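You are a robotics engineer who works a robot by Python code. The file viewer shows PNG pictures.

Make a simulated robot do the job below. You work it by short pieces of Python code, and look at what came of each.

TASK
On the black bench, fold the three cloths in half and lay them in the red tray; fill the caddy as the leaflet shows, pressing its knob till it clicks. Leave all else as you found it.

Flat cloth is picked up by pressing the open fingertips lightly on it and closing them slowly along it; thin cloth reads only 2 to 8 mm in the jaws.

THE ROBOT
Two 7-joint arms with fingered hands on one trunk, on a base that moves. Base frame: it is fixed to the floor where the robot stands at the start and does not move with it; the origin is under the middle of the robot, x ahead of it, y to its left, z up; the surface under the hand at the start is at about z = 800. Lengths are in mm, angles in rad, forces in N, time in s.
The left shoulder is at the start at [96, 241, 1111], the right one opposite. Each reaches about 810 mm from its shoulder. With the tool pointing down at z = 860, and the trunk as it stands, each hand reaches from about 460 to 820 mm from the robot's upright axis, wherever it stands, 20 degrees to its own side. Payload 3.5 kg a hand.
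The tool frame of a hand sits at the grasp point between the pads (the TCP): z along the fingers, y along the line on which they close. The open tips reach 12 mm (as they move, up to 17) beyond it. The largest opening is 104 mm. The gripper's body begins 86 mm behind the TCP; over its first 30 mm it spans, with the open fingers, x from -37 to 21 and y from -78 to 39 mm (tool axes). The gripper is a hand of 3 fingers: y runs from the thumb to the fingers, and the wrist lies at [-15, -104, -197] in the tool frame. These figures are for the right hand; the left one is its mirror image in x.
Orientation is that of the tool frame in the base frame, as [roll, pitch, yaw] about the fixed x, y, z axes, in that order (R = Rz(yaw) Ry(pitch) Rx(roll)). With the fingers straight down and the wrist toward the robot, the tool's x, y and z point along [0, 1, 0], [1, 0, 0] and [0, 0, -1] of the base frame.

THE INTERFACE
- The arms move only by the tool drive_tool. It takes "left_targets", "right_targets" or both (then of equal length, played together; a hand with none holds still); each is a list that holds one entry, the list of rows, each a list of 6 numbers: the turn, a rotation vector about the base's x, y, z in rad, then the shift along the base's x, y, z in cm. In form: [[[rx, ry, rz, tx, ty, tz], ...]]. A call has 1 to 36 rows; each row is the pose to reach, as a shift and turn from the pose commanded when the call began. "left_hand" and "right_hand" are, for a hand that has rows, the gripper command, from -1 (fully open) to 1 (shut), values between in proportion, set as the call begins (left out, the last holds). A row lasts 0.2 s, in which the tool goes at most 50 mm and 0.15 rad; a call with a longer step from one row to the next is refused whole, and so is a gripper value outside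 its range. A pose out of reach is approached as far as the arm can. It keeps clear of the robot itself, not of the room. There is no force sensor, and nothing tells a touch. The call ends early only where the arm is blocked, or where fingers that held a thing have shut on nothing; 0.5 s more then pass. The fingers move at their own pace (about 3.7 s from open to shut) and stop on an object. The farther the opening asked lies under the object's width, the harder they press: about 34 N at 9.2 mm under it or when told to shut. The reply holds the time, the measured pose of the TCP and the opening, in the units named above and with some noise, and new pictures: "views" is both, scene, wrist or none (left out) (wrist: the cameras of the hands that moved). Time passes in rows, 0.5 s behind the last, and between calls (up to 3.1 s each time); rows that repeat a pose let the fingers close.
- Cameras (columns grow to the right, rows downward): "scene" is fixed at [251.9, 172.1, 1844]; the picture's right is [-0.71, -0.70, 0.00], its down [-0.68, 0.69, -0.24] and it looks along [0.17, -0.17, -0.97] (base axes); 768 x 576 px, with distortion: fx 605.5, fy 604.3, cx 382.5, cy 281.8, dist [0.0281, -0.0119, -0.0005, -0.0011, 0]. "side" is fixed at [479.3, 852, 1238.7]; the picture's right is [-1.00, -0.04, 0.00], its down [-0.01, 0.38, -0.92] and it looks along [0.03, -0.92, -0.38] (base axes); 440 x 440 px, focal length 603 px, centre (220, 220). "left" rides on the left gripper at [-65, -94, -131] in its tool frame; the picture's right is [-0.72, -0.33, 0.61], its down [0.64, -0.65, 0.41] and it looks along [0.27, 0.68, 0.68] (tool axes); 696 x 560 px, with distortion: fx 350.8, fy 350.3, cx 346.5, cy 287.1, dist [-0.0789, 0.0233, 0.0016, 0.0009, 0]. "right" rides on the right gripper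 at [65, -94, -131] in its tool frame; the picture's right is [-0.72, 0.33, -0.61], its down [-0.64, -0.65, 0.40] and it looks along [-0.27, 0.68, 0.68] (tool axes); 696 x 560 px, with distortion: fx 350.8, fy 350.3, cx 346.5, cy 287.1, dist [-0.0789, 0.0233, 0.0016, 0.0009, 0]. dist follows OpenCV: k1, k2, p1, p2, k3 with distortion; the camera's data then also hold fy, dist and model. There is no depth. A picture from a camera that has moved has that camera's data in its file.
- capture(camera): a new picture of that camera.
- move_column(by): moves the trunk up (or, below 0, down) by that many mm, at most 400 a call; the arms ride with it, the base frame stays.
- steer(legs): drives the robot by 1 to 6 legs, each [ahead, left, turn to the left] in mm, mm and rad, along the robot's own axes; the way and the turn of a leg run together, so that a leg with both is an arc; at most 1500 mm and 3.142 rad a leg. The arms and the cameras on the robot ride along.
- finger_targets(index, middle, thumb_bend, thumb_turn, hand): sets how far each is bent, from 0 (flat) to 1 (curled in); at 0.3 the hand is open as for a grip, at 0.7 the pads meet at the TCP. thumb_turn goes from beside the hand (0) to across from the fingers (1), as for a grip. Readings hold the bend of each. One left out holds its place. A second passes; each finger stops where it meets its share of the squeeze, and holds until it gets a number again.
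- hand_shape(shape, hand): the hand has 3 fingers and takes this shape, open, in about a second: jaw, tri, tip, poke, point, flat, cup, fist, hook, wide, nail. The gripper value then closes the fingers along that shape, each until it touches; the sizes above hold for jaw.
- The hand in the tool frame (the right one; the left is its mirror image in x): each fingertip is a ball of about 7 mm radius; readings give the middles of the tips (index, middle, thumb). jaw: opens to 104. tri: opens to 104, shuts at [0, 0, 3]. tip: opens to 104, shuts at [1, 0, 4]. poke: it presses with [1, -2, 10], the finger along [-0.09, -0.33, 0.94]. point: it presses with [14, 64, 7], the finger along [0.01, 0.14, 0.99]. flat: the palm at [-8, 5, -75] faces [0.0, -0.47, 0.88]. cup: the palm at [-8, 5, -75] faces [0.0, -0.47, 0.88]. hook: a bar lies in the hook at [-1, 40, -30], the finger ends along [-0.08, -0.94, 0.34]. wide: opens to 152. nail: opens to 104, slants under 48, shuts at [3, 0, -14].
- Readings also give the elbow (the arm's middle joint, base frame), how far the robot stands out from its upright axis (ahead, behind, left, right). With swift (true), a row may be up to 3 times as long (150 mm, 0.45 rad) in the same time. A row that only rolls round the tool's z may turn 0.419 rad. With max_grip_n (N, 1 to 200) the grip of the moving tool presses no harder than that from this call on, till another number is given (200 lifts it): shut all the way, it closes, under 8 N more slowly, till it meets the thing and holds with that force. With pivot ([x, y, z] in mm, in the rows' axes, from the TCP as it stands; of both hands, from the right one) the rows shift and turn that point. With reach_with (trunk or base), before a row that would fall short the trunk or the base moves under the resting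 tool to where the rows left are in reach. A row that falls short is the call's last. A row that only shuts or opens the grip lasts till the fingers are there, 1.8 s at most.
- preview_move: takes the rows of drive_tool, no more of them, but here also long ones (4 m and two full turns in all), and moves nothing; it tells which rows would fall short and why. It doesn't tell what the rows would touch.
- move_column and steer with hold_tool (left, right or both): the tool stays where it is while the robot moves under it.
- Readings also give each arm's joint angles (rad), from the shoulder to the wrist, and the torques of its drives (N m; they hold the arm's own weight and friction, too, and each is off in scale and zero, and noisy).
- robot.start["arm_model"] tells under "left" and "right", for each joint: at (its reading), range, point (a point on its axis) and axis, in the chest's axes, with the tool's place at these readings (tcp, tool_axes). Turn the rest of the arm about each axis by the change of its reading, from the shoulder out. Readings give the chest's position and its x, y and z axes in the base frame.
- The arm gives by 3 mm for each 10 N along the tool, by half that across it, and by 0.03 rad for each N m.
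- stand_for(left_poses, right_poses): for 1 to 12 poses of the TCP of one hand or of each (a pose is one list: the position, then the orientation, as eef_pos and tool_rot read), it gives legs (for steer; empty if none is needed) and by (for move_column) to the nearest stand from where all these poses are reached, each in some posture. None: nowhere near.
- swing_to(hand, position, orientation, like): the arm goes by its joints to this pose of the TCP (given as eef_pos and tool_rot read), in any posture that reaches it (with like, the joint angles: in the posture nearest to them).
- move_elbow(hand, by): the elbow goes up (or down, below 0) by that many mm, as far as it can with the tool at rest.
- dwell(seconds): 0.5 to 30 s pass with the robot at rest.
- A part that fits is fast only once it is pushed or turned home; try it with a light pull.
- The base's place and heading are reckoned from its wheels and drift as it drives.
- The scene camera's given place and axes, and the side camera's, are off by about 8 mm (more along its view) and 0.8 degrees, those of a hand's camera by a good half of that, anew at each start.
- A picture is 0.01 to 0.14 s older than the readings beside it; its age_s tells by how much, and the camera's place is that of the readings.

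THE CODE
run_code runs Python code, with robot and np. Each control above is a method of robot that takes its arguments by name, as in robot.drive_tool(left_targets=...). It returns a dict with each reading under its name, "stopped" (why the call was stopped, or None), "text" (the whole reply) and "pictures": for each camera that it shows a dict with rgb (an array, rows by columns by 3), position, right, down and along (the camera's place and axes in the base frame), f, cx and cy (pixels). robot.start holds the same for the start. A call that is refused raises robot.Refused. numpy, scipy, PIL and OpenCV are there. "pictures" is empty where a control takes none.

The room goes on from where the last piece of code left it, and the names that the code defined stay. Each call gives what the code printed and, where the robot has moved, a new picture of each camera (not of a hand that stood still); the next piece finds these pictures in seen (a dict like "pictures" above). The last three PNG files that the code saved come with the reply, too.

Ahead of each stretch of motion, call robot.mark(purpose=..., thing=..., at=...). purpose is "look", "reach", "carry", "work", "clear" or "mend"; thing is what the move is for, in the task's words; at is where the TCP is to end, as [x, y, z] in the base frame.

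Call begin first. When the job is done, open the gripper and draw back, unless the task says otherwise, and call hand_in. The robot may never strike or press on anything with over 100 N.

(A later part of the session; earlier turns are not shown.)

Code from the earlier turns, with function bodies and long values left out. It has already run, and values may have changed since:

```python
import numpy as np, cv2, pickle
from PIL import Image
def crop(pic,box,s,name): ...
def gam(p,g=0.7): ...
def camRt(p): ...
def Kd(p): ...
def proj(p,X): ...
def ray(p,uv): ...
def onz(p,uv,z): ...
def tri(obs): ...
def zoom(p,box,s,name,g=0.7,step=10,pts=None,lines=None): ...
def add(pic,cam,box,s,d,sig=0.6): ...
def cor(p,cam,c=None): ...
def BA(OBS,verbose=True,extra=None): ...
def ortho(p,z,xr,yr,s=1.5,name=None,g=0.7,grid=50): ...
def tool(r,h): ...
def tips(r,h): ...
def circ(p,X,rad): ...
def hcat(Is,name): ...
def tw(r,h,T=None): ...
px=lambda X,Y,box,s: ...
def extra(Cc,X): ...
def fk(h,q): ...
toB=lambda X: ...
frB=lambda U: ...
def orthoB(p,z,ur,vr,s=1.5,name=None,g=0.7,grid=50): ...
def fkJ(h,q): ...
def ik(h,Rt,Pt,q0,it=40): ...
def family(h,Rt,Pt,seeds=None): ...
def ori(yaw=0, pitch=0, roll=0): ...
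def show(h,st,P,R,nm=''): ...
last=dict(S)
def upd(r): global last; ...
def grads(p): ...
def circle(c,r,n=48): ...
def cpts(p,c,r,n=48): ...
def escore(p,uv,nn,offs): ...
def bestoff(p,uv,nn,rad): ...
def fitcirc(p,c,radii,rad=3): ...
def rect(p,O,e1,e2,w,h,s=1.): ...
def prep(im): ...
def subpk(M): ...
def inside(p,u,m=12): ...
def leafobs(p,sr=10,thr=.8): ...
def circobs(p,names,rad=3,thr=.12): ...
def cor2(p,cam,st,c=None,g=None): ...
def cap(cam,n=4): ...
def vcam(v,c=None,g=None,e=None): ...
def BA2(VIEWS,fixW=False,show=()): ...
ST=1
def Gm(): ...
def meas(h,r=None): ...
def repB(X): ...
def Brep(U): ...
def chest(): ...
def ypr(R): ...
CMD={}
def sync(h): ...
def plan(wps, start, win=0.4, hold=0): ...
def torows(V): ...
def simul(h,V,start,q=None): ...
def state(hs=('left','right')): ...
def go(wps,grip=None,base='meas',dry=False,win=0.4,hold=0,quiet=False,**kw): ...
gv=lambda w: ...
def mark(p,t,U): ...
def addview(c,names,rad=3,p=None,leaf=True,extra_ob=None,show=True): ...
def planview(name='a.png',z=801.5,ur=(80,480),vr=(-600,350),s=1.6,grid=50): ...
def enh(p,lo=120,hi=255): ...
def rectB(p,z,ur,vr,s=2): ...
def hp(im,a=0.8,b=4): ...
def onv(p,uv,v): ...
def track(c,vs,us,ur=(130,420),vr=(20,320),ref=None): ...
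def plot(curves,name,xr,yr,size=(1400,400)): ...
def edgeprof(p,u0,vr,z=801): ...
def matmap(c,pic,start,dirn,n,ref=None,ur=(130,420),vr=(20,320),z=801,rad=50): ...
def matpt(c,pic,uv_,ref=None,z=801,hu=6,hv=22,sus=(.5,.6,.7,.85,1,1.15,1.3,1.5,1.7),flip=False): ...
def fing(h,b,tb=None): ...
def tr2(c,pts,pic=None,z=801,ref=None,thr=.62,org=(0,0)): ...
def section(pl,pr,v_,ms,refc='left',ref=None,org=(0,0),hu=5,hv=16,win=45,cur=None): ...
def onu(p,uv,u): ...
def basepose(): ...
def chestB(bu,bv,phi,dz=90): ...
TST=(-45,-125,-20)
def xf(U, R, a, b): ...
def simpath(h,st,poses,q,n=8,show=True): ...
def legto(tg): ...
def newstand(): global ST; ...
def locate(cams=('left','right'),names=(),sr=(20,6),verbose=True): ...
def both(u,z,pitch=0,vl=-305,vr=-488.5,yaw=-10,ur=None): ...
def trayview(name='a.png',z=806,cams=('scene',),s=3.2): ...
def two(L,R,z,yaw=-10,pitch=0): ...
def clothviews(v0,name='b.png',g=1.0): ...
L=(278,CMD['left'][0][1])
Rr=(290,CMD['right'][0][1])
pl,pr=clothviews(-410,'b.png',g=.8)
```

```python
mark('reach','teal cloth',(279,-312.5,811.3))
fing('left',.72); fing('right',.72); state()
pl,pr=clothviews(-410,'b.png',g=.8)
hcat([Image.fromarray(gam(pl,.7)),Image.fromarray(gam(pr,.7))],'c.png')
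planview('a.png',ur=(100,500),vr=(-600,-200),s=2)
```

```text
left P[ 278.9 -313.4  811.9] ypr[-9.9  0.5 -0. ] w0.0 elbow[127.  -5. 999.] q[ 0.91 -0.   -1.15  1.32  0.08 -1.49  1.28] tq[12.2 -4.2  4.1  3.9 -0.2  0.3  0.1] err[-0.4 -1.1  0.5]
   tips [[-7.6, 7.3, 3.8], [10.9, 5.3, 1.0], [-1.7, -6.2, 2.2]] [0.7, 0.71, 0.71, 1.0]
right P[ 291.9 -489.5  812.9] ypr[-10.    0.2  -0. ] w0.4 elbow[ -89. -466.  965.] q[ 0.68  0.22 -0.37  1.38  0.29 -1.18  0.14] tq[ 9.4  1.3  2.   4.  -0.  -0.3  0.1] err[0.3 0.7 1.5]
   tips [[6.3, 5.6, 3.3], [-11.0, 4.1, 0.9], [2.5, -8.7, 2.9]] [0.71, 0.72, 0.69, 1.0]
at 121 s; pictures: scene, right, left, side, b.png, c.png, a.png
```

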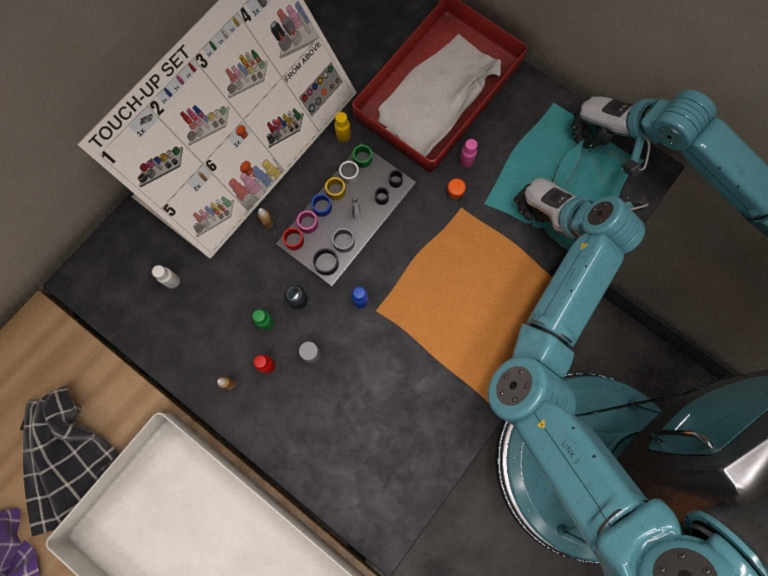

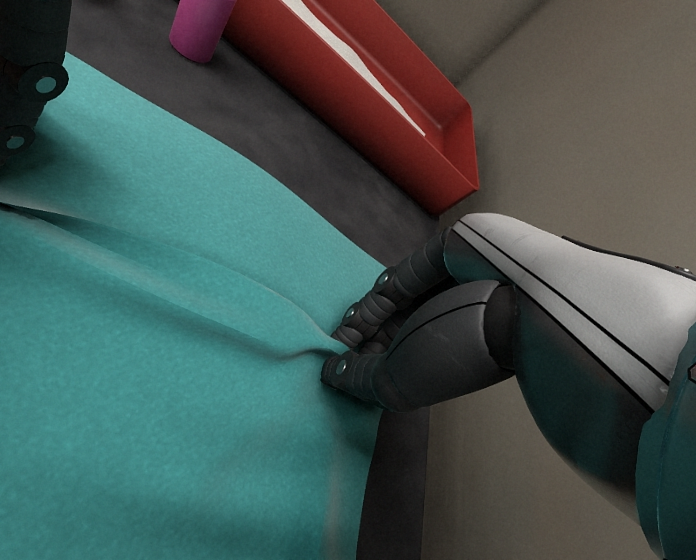

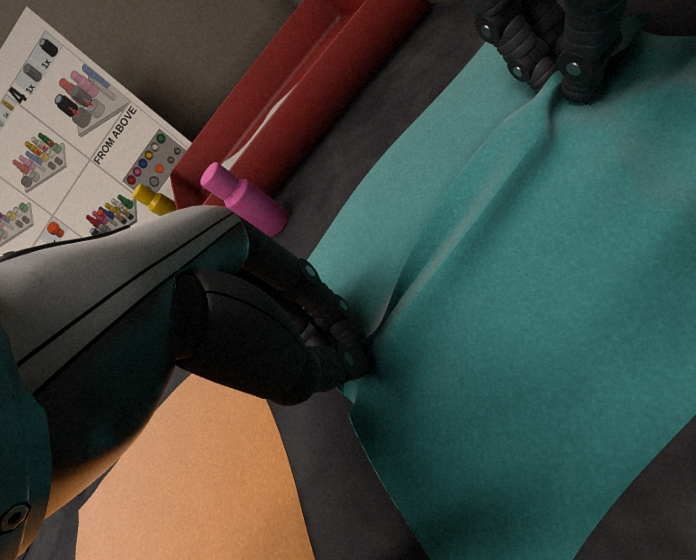

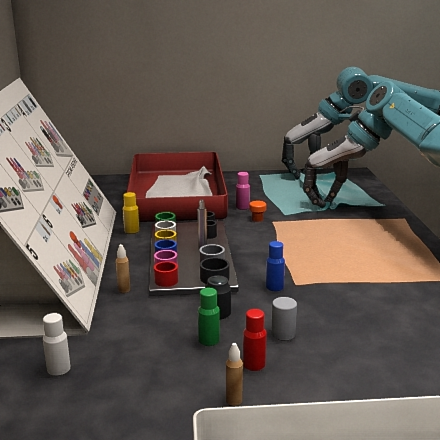

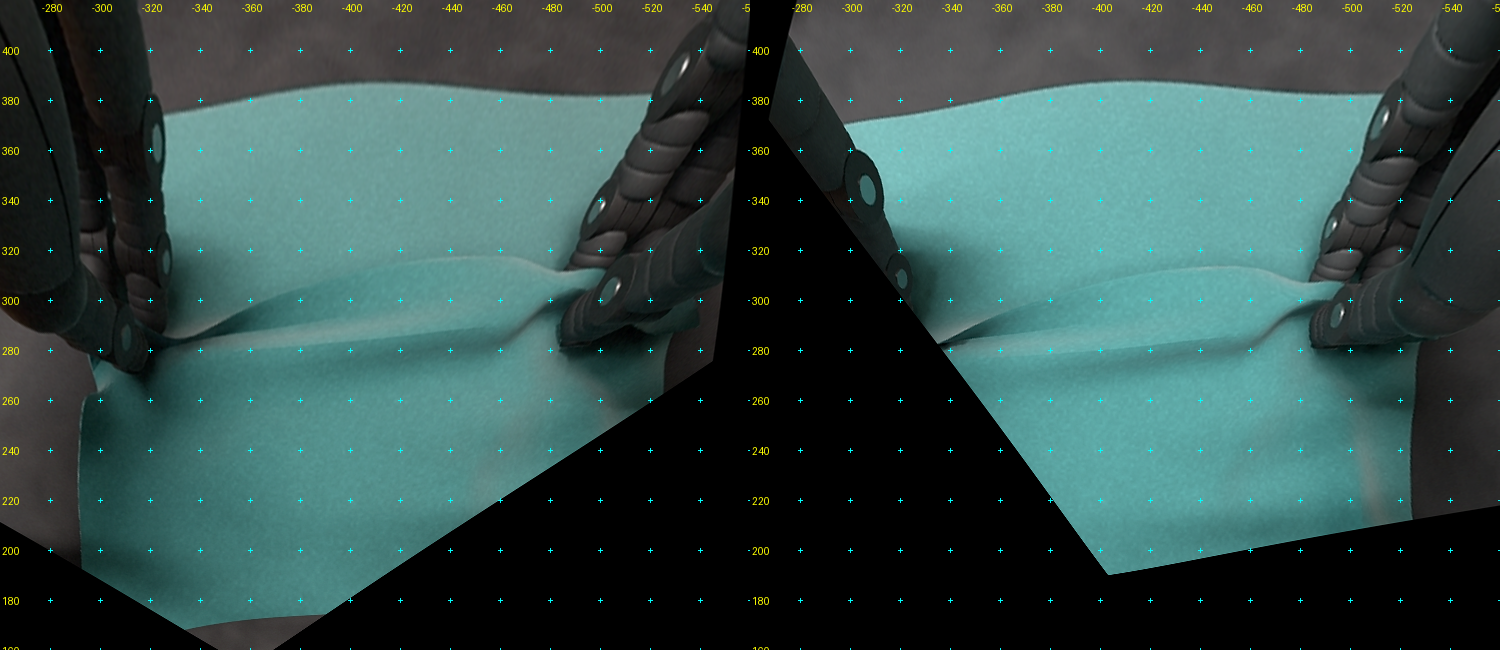

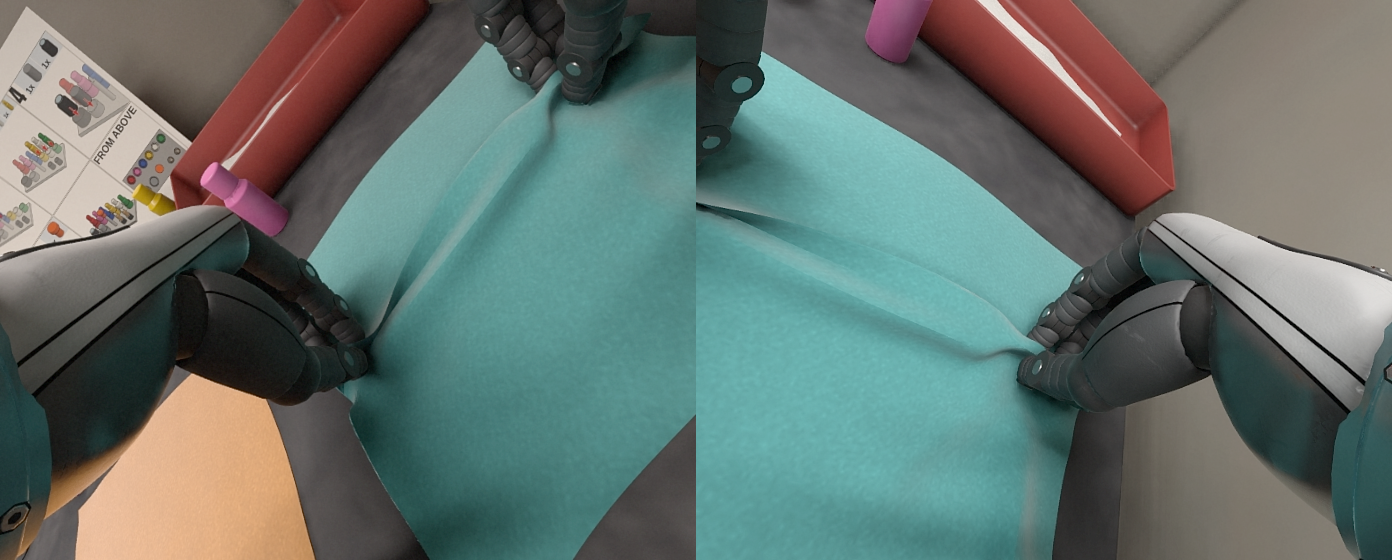

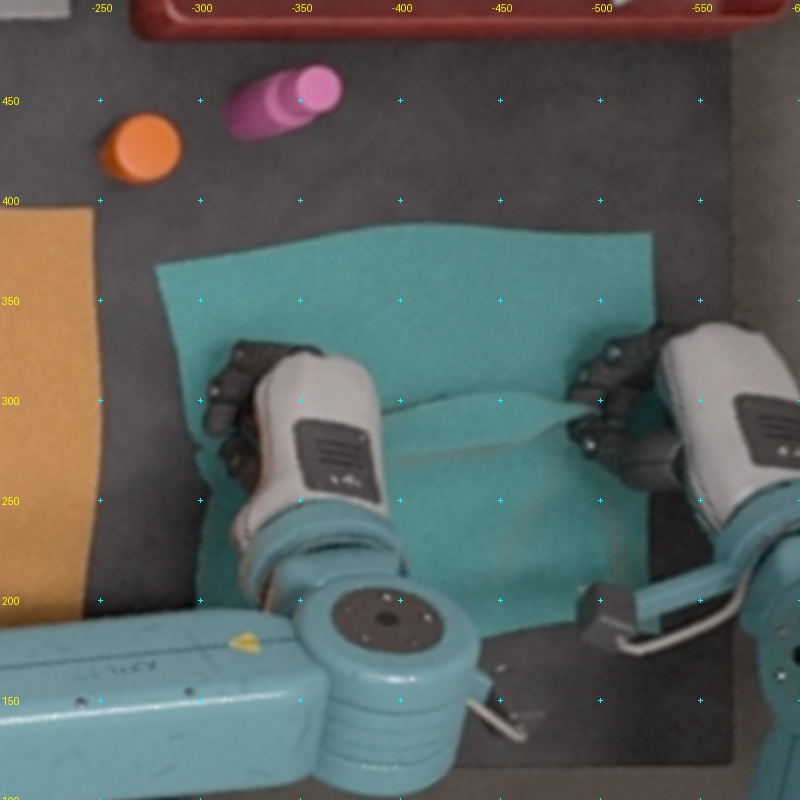

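```python
mark('work','teal cloth',(285,-311,900))
r=go([(two((280,-312),(290,-490),835,-10,0),45),(two((286,-310),(288,-489.5),900,-10,3),80)])
pl=cap('left',4); pr=cap('right',4)
hcat([Image.fromarray(gam(pl,.7)),Image.fromarray(gam(pr,.7))],'c.png')
```

```text
t 123.0
left P[ 286.2 -309.5  899.3] ypr[-10.    2.6   0.1] w0.0 elbow[ 150.   -5. 1024.] q[ 1.02  0.02 -1.09  1.51  0.14 -1.69  1.22] tq[13.7 -4.1  5.2  3.8 -0.6  0.3  0.2] err[ 0.2  0.5 -0.7]
   tips [[-6.1, 5.9, 2.3], [11.1, 3.8, 1.0], [-1.3, -6.7, 2.5]] [0.71, 0.72, 0.69, 1.0]
right P[ 287.5 -490.   898.7] ypr[-10.1   2.6   0.2] w0.1 elbow[ -82. -480.  977.] q[ 0.73  0.25 -0.34  1.6   0.31 -1.4   0.18] tq[12.6  0.5  2.7  4.7  0.   0.3  0.2] err[-0.5 -0.5 -1.3]
   tips [[6.3, 5.6, 3.3], [-11.0, 4.1, 0.9], [1.9, -8.2, 3.6]] [0.71, 0.72, 0.69, 1.0]
at 123 s; pictures: scene, right, left, side, c.png
```

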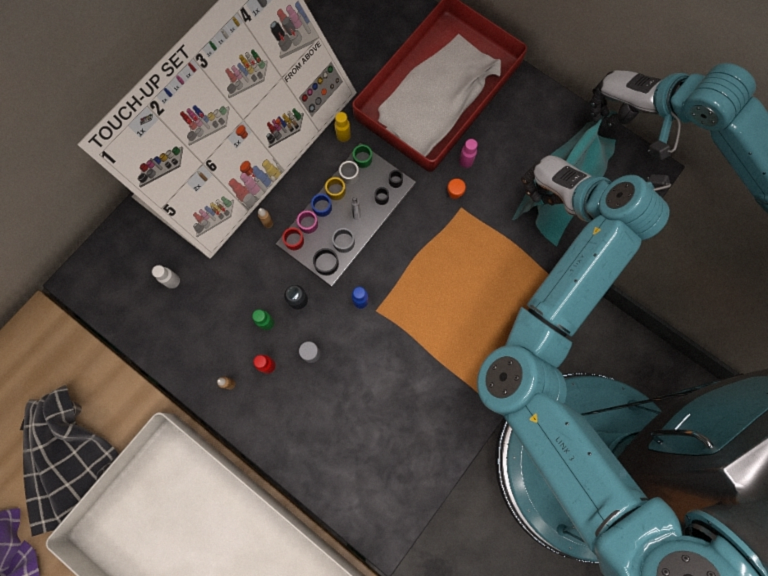

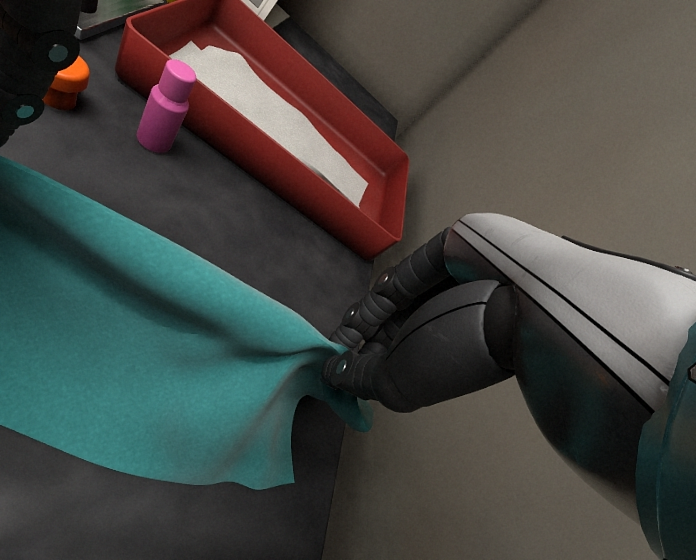

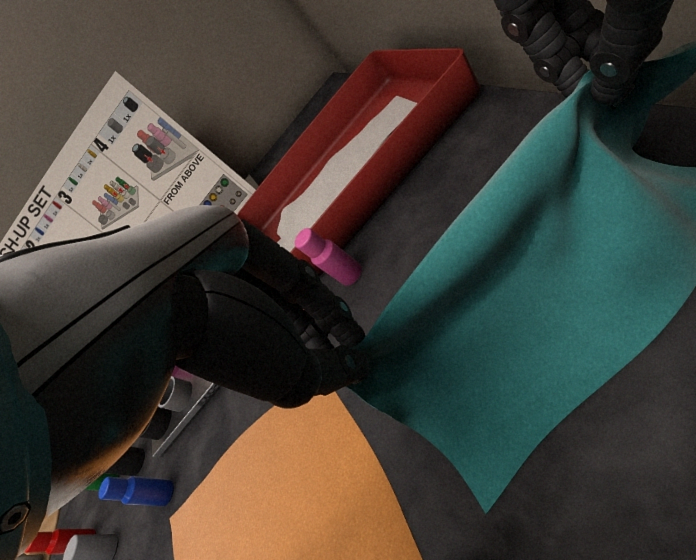

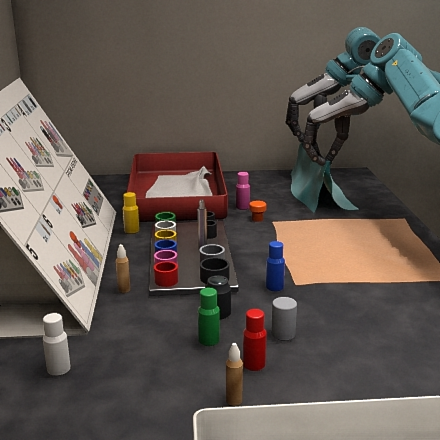

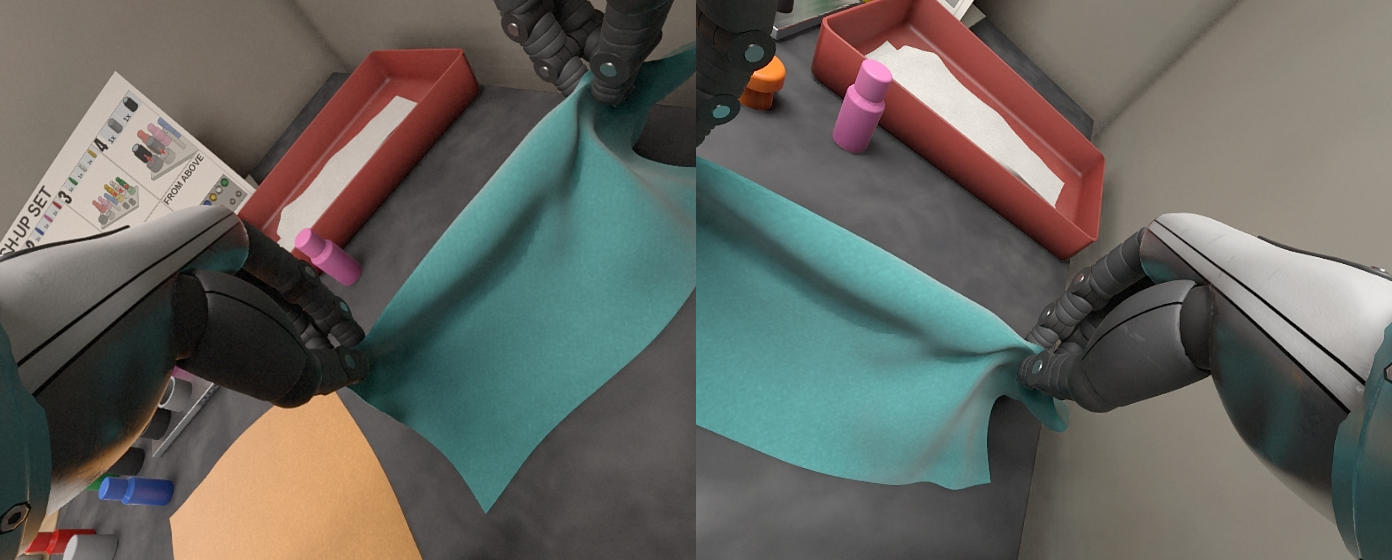

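```python
bp=basepose(); print(bp)
cl=xf((575,-305,1040),ori(-10,12),TST,bp); cr=xf((575,-485,1040),ori(-10,12),TST,bp); print(cl[0],cr[0])
wp=[(two((325,-303),(325,-483),1005,-10,10),130),({'left':cl,'right':cr},130)]
go(wp,dry=True)
```

```text
(np.float64(-216.9298261986346), np.float64(-107.09117092485393), np.float64(-20.300335939734587))
[ 402.12 -290.34 1040.  ] [ 401.17 -470.34 1040.  ]
rows 10 every row is in reach
left 
left max ik err 0.0 elbow [[152, -5, 1026], [163, -5, 1042], [176, -7, 1063], [188, -4, 1083], [196, -1, 1100], [197, -1, 1102]] q [ 1.3   0.08 -0.94  1.39  0.22 -1.63  1.01]
right max ik err 0.0 elbow [[-80, -480, 978], [-63, -481, 991], [-43, -481, 1010], [-15, -473, 1037], [11, -460, 1068], [14, -458, 1073]] q [ 1.16  0.07 -0.37  1.23  0.26 -1.34  0.19]
at 123 s; pictures: scene, side
```

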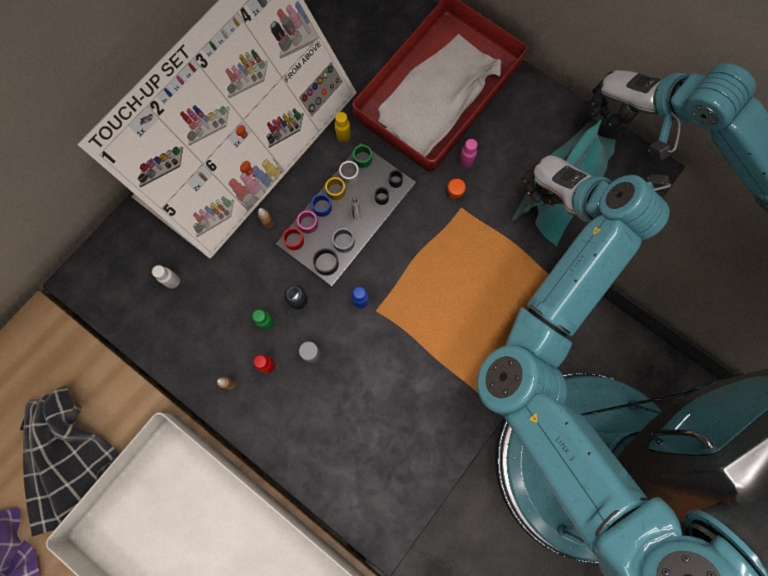

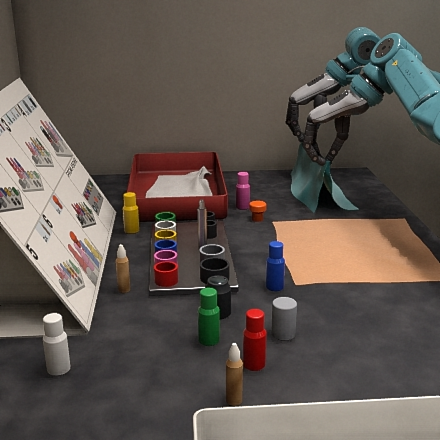

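```python
mark('carry','teal cloth',cl[0])
wp=[(two((320,-294),(320,-474),1000,-10,10),130),({'left':cl,'right':cr},130)]
r=go(wp)
ps=cap('side',4); zoom(ps,(190,20,380,220),4,'c.png',g=.8,step=20)
```

```text
t 125.5
left P[ 402.1 -290.2 1040.2] ypr[-10.4  12.4  -0.1] w0.0 elbow[ 197.   -0. 1102.] q[ 1.3   0.08 -0.95  1.4   0.22 -1.63  1.01] tq[15.8 -1.5  5.5  3.6 -0.7  0.4  0.2] err[0.  0.1 0.2]
   tips [[-6.1, 5.9, 2.3], [11.1, 3.8, 1.0], [-1.3, -6.7, 2.5]] [0.71, 0.72, 0.69, 1.0]
right P[ 401.2 -470.4 1039.7] ypr[-9.9 12.   0.1] w0.1 elbow[   8. -486. 1087.] q[ 1.22  0.18 -0.56  1.23  0.41 -1.3   0.3 ] tq[15.8 -0.2  3.3  4.4 -0.1  0.6  0.1] err[ 0.  -0.1 -0.3]
   tips [[6.3, 5.6, 3.3], [-11.0, 4.1, 0.9], [1.9, -8.2, 3.6]] [0.71, 0.72, 0.69, 1.0]
at 125 s; pictures: scene, right, left, side, c.png
```

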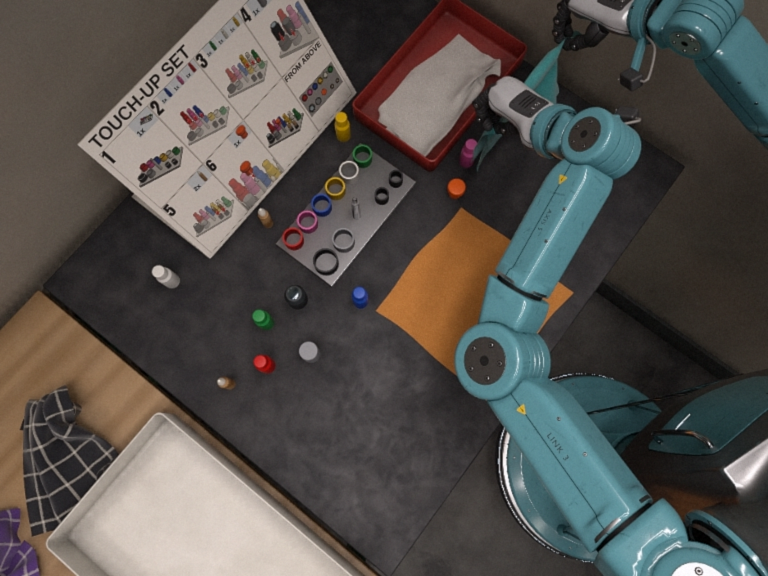

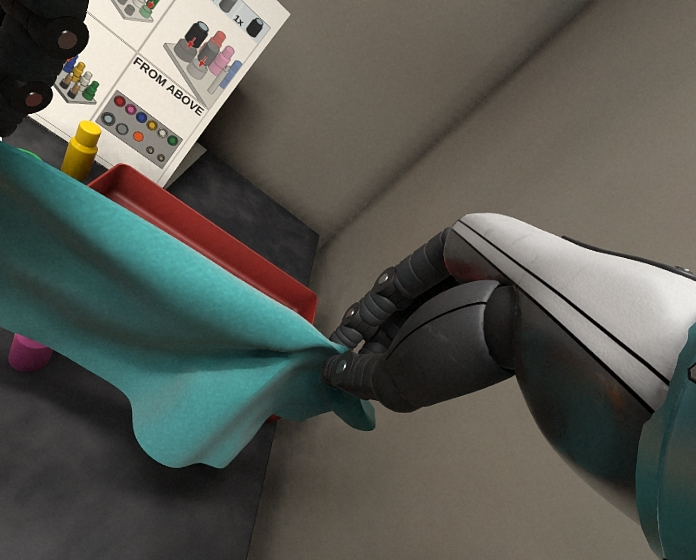

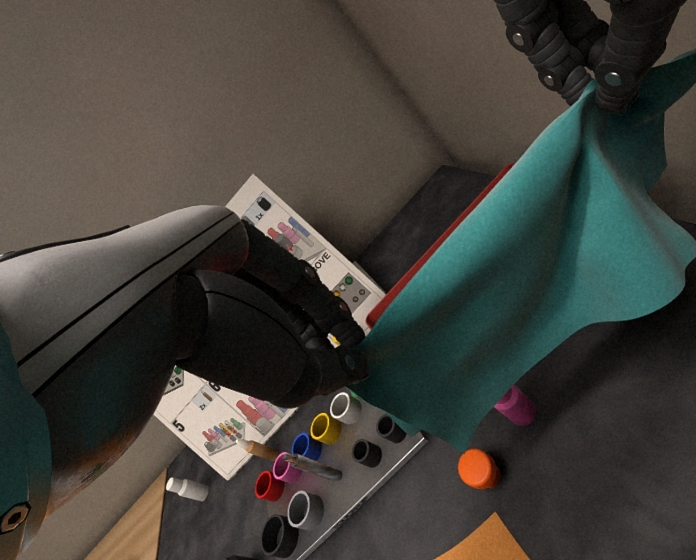

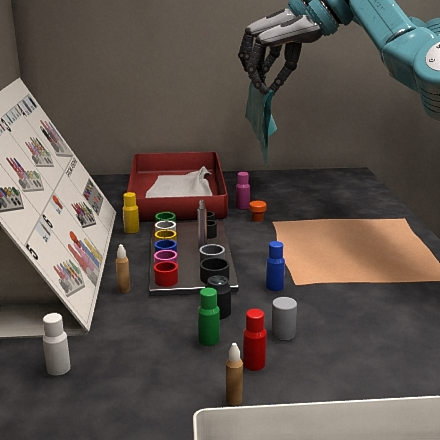

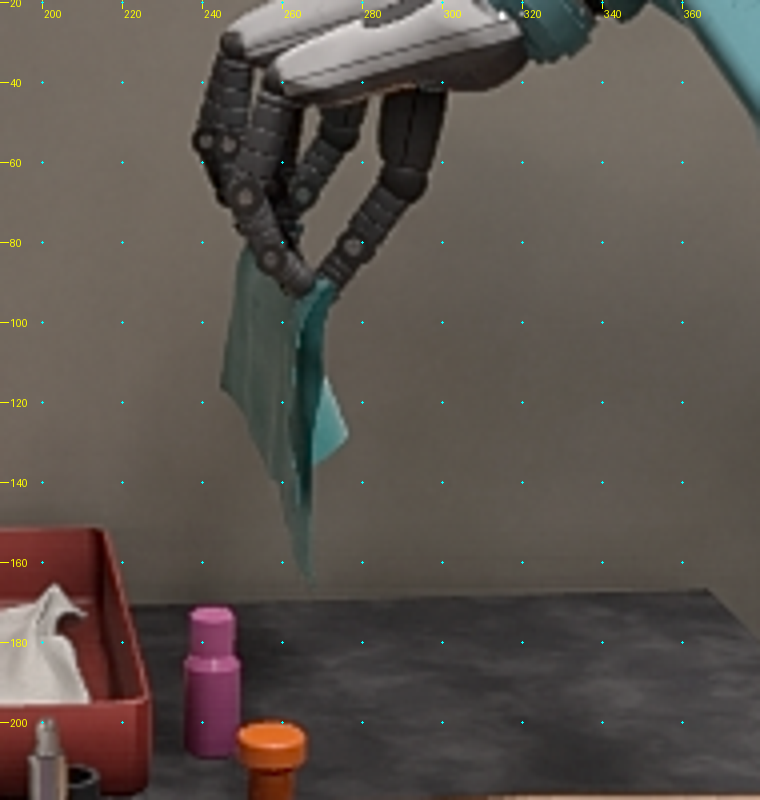

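```python
q=cor(cap('side',2),'side'); print('low corner',toB(onv(q,(266,166),-280)) if False else '')
mark('carry','teal cloth',(575,-305,1040))
r=upd(robot.move_elbow(hand='right',by=-22)); state(['right'])
if repB(last['right_elbow'])[1]>-474:
    r=upd(robot.steer(legs=[legto(TST)])); print(r['stopped']); newstand(); locate(); state()
```

```text
low corner 
right P[ 401.1 -470.  1039.9] ypr[-9.8 12.1 -0.1] w0.1 elbow[  16. -446. 1069.] q[ 1.14  0.02 -0.29  1.23  0.21 -1.35  0.12] tq[15.4 -0.3  1.9  5.3 -0.   0.4  0.2] err[-0.1  0.3 -0.1]
   tips [[6.3, 5.6, 3.3], [-11.0, 4.1, 0.9], [1.9, -8.2, 3.6]] [0.71, 0.72, 0.69, 1.0]
None
located {'left': 21, 'right': 2} median px 0.25 base [ -44.3 -123.2  -20.3]
left P[ 573.5 -308.4 1039.2] ypr[-10.3  12.4  -0.2] w0.0 elbow[ 367.  -18. 1102.] q[ 1.3   0.08 -0.95  1.39  0.22 -1.62  1.01] tq[17.  -2.5  5.8  3.3 -0.6  0.5  0.1]
   tips [[-6.1, 5.9, 2.3], [11.1, 3.8, 1.0], [-1.3, -6.7, 2.5]] [0.71, 0.72, 0.69, 1.0]
right P[ 572.4 -488.4 1039.5] ypr[-9.9 12.1  0. ] w0.1 elbow[ 187. -464. 1069.] q[ 1.14  0.02 -0.29  1.23  0.21 -1.35  0.12] tq[15.4  0.   2.   5.4 -0.   0.5  0.2]
   tips [[6.3, 5.6, 3.3], [-11.0, 4.1, 0.9], [1.9, -8.2, 3.6]] [0.71, 0.72, 0.69, 1.0]
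at 129 s; pictures: scene, right, left, side
```

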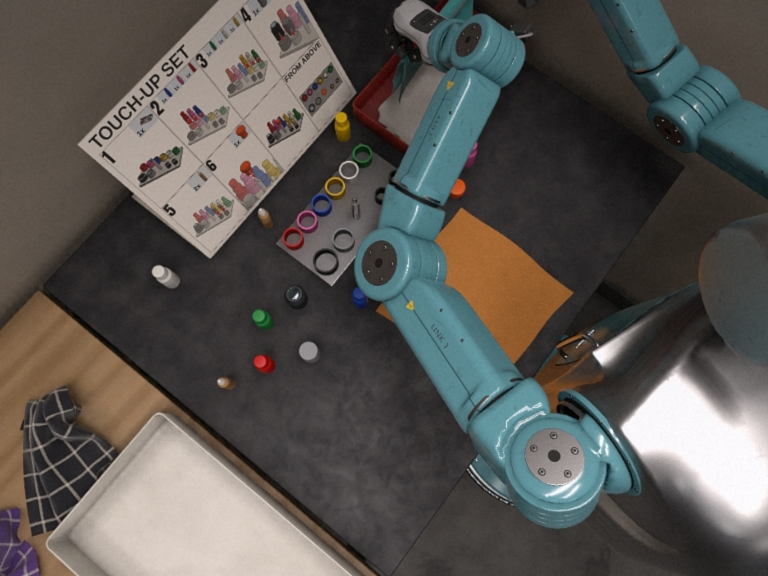

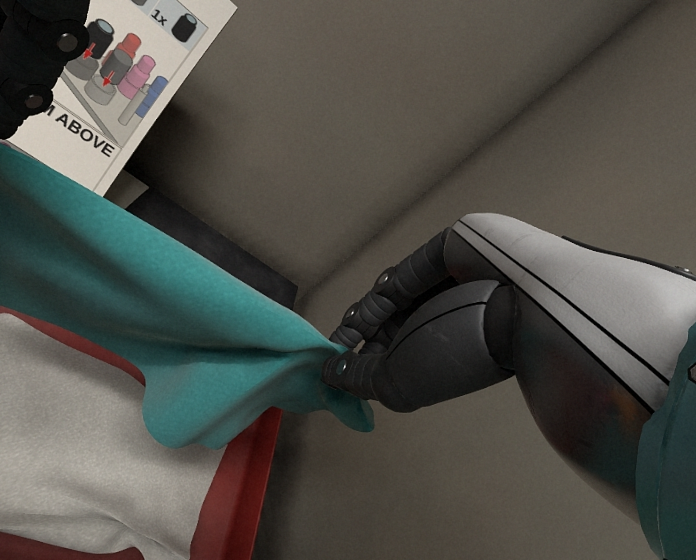

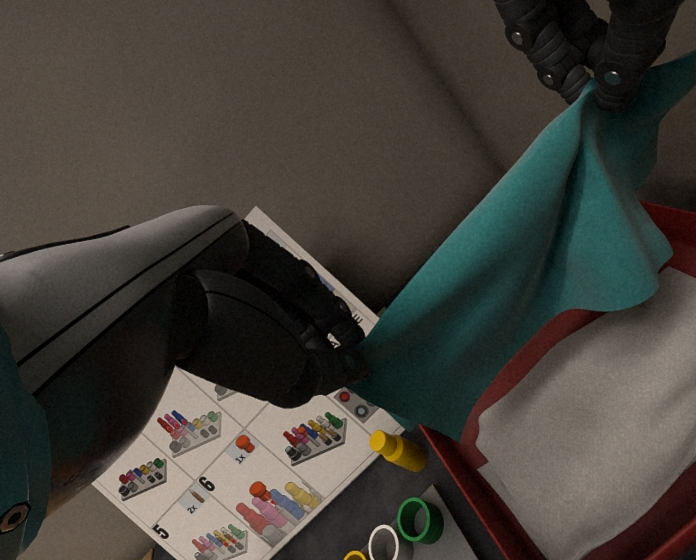

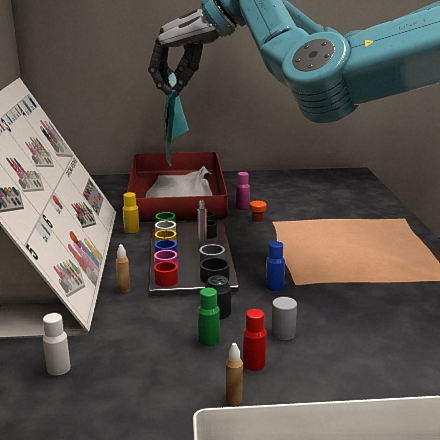

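```python
pl=cap('left',6); pr=cap('right',6); ps=cap('side',6)
zoom(pl,(340,40,696,480),2.4,'a.png',g=.55,step=20); zoom(pr,(0,120,400,480),2.4,'b.png',g=.55,step=20); zoom(ps,(120,20,240,220),5,'c.png',g=.6,step=20)
```

```text
at 131 s; pictures: a.png, b.png, c.png
```

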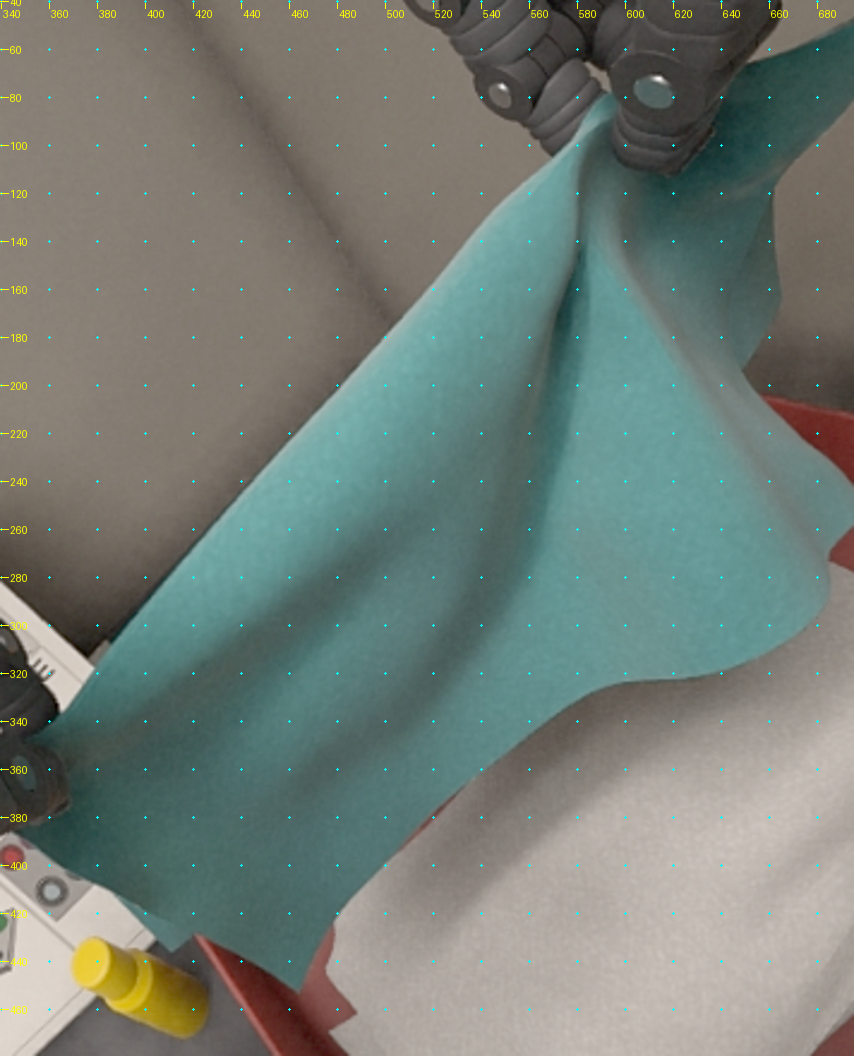

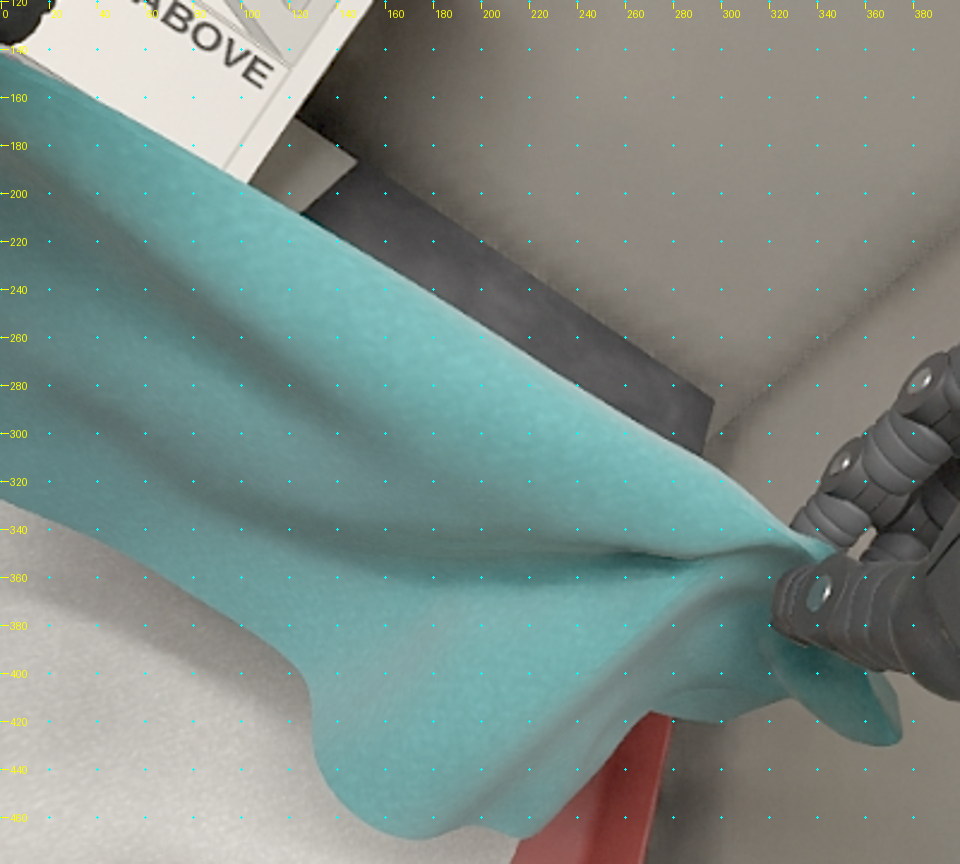

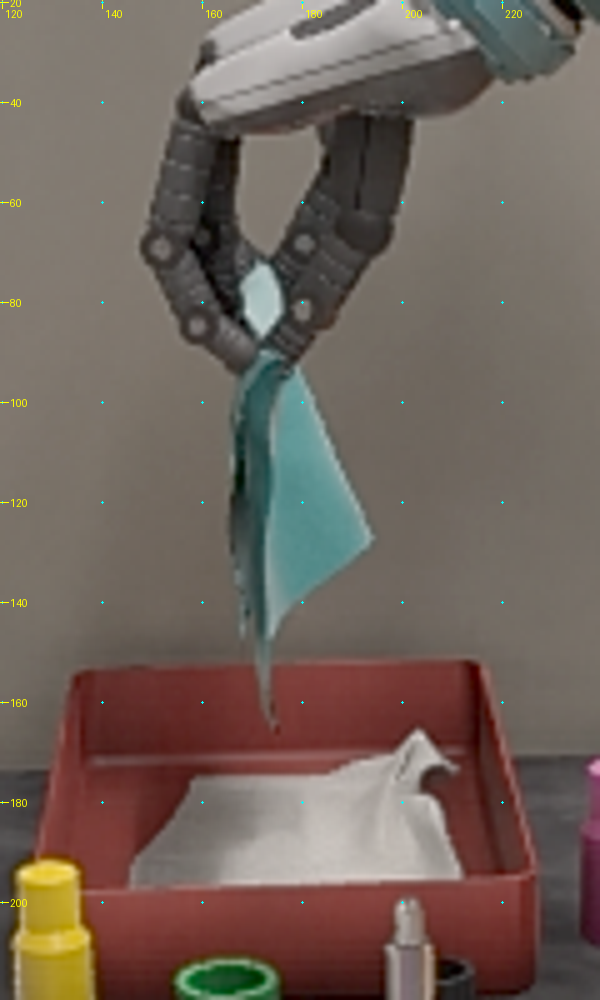

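```python
ql=cor2(pl,'left',ST); qr=cor2(pr,'right',ST); qs=cor2(ps,'side',ST)
def tb(o):
    X,e=tri(o); return np.round(toB(X),1),e
print('near-left',tb([(ql,np.array([464,453.])),(qs,np.array([174.5,166.]))]))
print('far-left',tb([(ql,np.array([411,435.5])),(qs,np.array([168.5,147.]))]))
print('billow',tb([(ql,np.array([697,252.])),(qs,np.array([194,127.])),(qr,np.array([217,468.]))]))
print('mid edge',tb([(ql,np.array([588,325.])),(qr,np.array([127,402.]))]))
print('mid edge2',tb([(ql,np.array([680,300.])),(qr,np.array([170,467.]))]))
print('right',tb([(ql,np.array([648,194.])),(qr,np.array([272,416.]))]))
```

```text
near-left (array([ 573.4, -295.3,  897.8]), [array([-1.1, -1.6]), array([0.6, 0.3])])
far-left (array([ 584.3, -281.9,  939.1]), [array([0.2, 0.2]), array([-0.1, -0.1])])
billow (array([ 538.4, -480.3,  930.5]), [array([7.6, 3.6]), array([-3.4, -1.6]), array([-5. ,  6.4])])
mid edge (array([ 566.6, -418.5,  912.7]), [array([1.5, 0.2]), array([-0. , -1.4])])
mid edge2 (array([ 541.7, -461.4,  906.4]), [array([-0.7, -0.1]), array([0. , 0.6])])
right (array([ 586.8, -507.6,  936.4]), [array([ 0.1, -0. ]), array([-0. , -0.1])])
at 131 s; pictures: none, as the robot has not moved
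```

```python
B2=lambda u,z,p,ur=None: both(u,z,p,vl=-307,vr=-489,ur=ur)
wp=[(B2(646,990,15),110),(B2(650,950,16),70),(B2(636,936,16),45),(B2(603,923,14),45)]
go(wp,dry=True)
```

```text
rows 16 every row is in reach
left 
left max ik err 0.0 elbow [[368, -18, 1102], [365, -23, 1100], [357, -24, 1082], [351, -15, 1064], [349, -11, 1057]] q [ 1.14  0.09 -1.03  1.2   0.08 -1.31  1.1 ]
right max ik err 0.0 elbow [[189, -463, 1070], [213, -443, 1112], [214, -436, 1111], [190, -445, 1062], [179, -448, 1045]] q [ 1.05 -0.01 -0.32  0.94  0.16 -0.94  0.11]
at 131 s; pictures: scene, side
```

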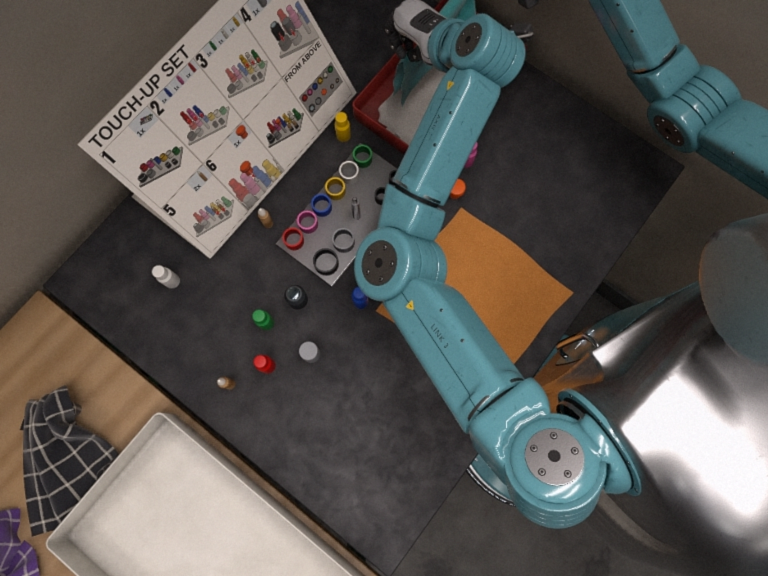

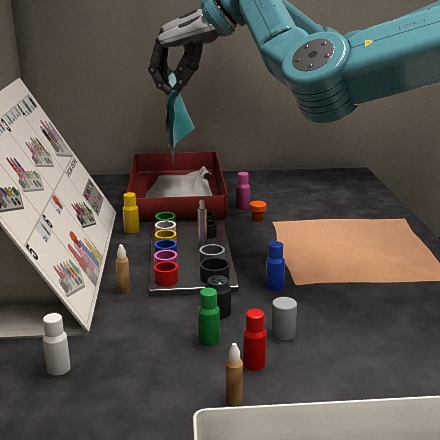

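```python
mark('carry','teal cloth',(603,-307,923))
r=go(wp)
pl=cap('left',6); pr=cap('right',6); ps=cap('side',6)
zoom(pl,(300,40,696,480),2.2,'a.png',g=.55,step=20); zoom(pr,(0,120,400,480),2.4,'b.png',g=.55,step=20); zoom(ps,(100,90,240,220),6,'c.png',g=.6,step=20)
```

```text
t 135.7
left P[ 602.6 -306.5  924.3] ypr[-10.3  14.   -0.2] w0.0 elbow[ 348.  -11. 1056.] q[ 1.13  0.08 -1.01  1.2   0.08 -1.32  1.08] tq[15.8 -2.   5.3  4.4 -0.6  0.3  0.1] err[-0.4  0.5  1.3]
   tips [[-6.1, 5.9, 2.3], [11.1, 3.8, 1.0], [-1.3, -6.7, 2.5]] [0.71, 0.72, 0.69, 1.0]
right P[ 603.1 -488.9  923.6] ypr[-10.   13.9  -0.1] w0.1 elbow[ 176. -485. 1063.] q[ 1.13  0.13 -0.68  0.93  0.38 -0.9   0.33] tq[15.8 -0.3  2.9  4.8 -0.1  0.5  0.2] err[0.1 0.1 0.6]
   tips [[6.3, 5.6, 3.3], [-10.5, 3.4, 0.5], [1.9, -8.2, 3.6]] [0.71, 0.72, 0.69, 1.0]
at 136 s; pictures: scene, right, left, side, a.png, b.png, c.png
```

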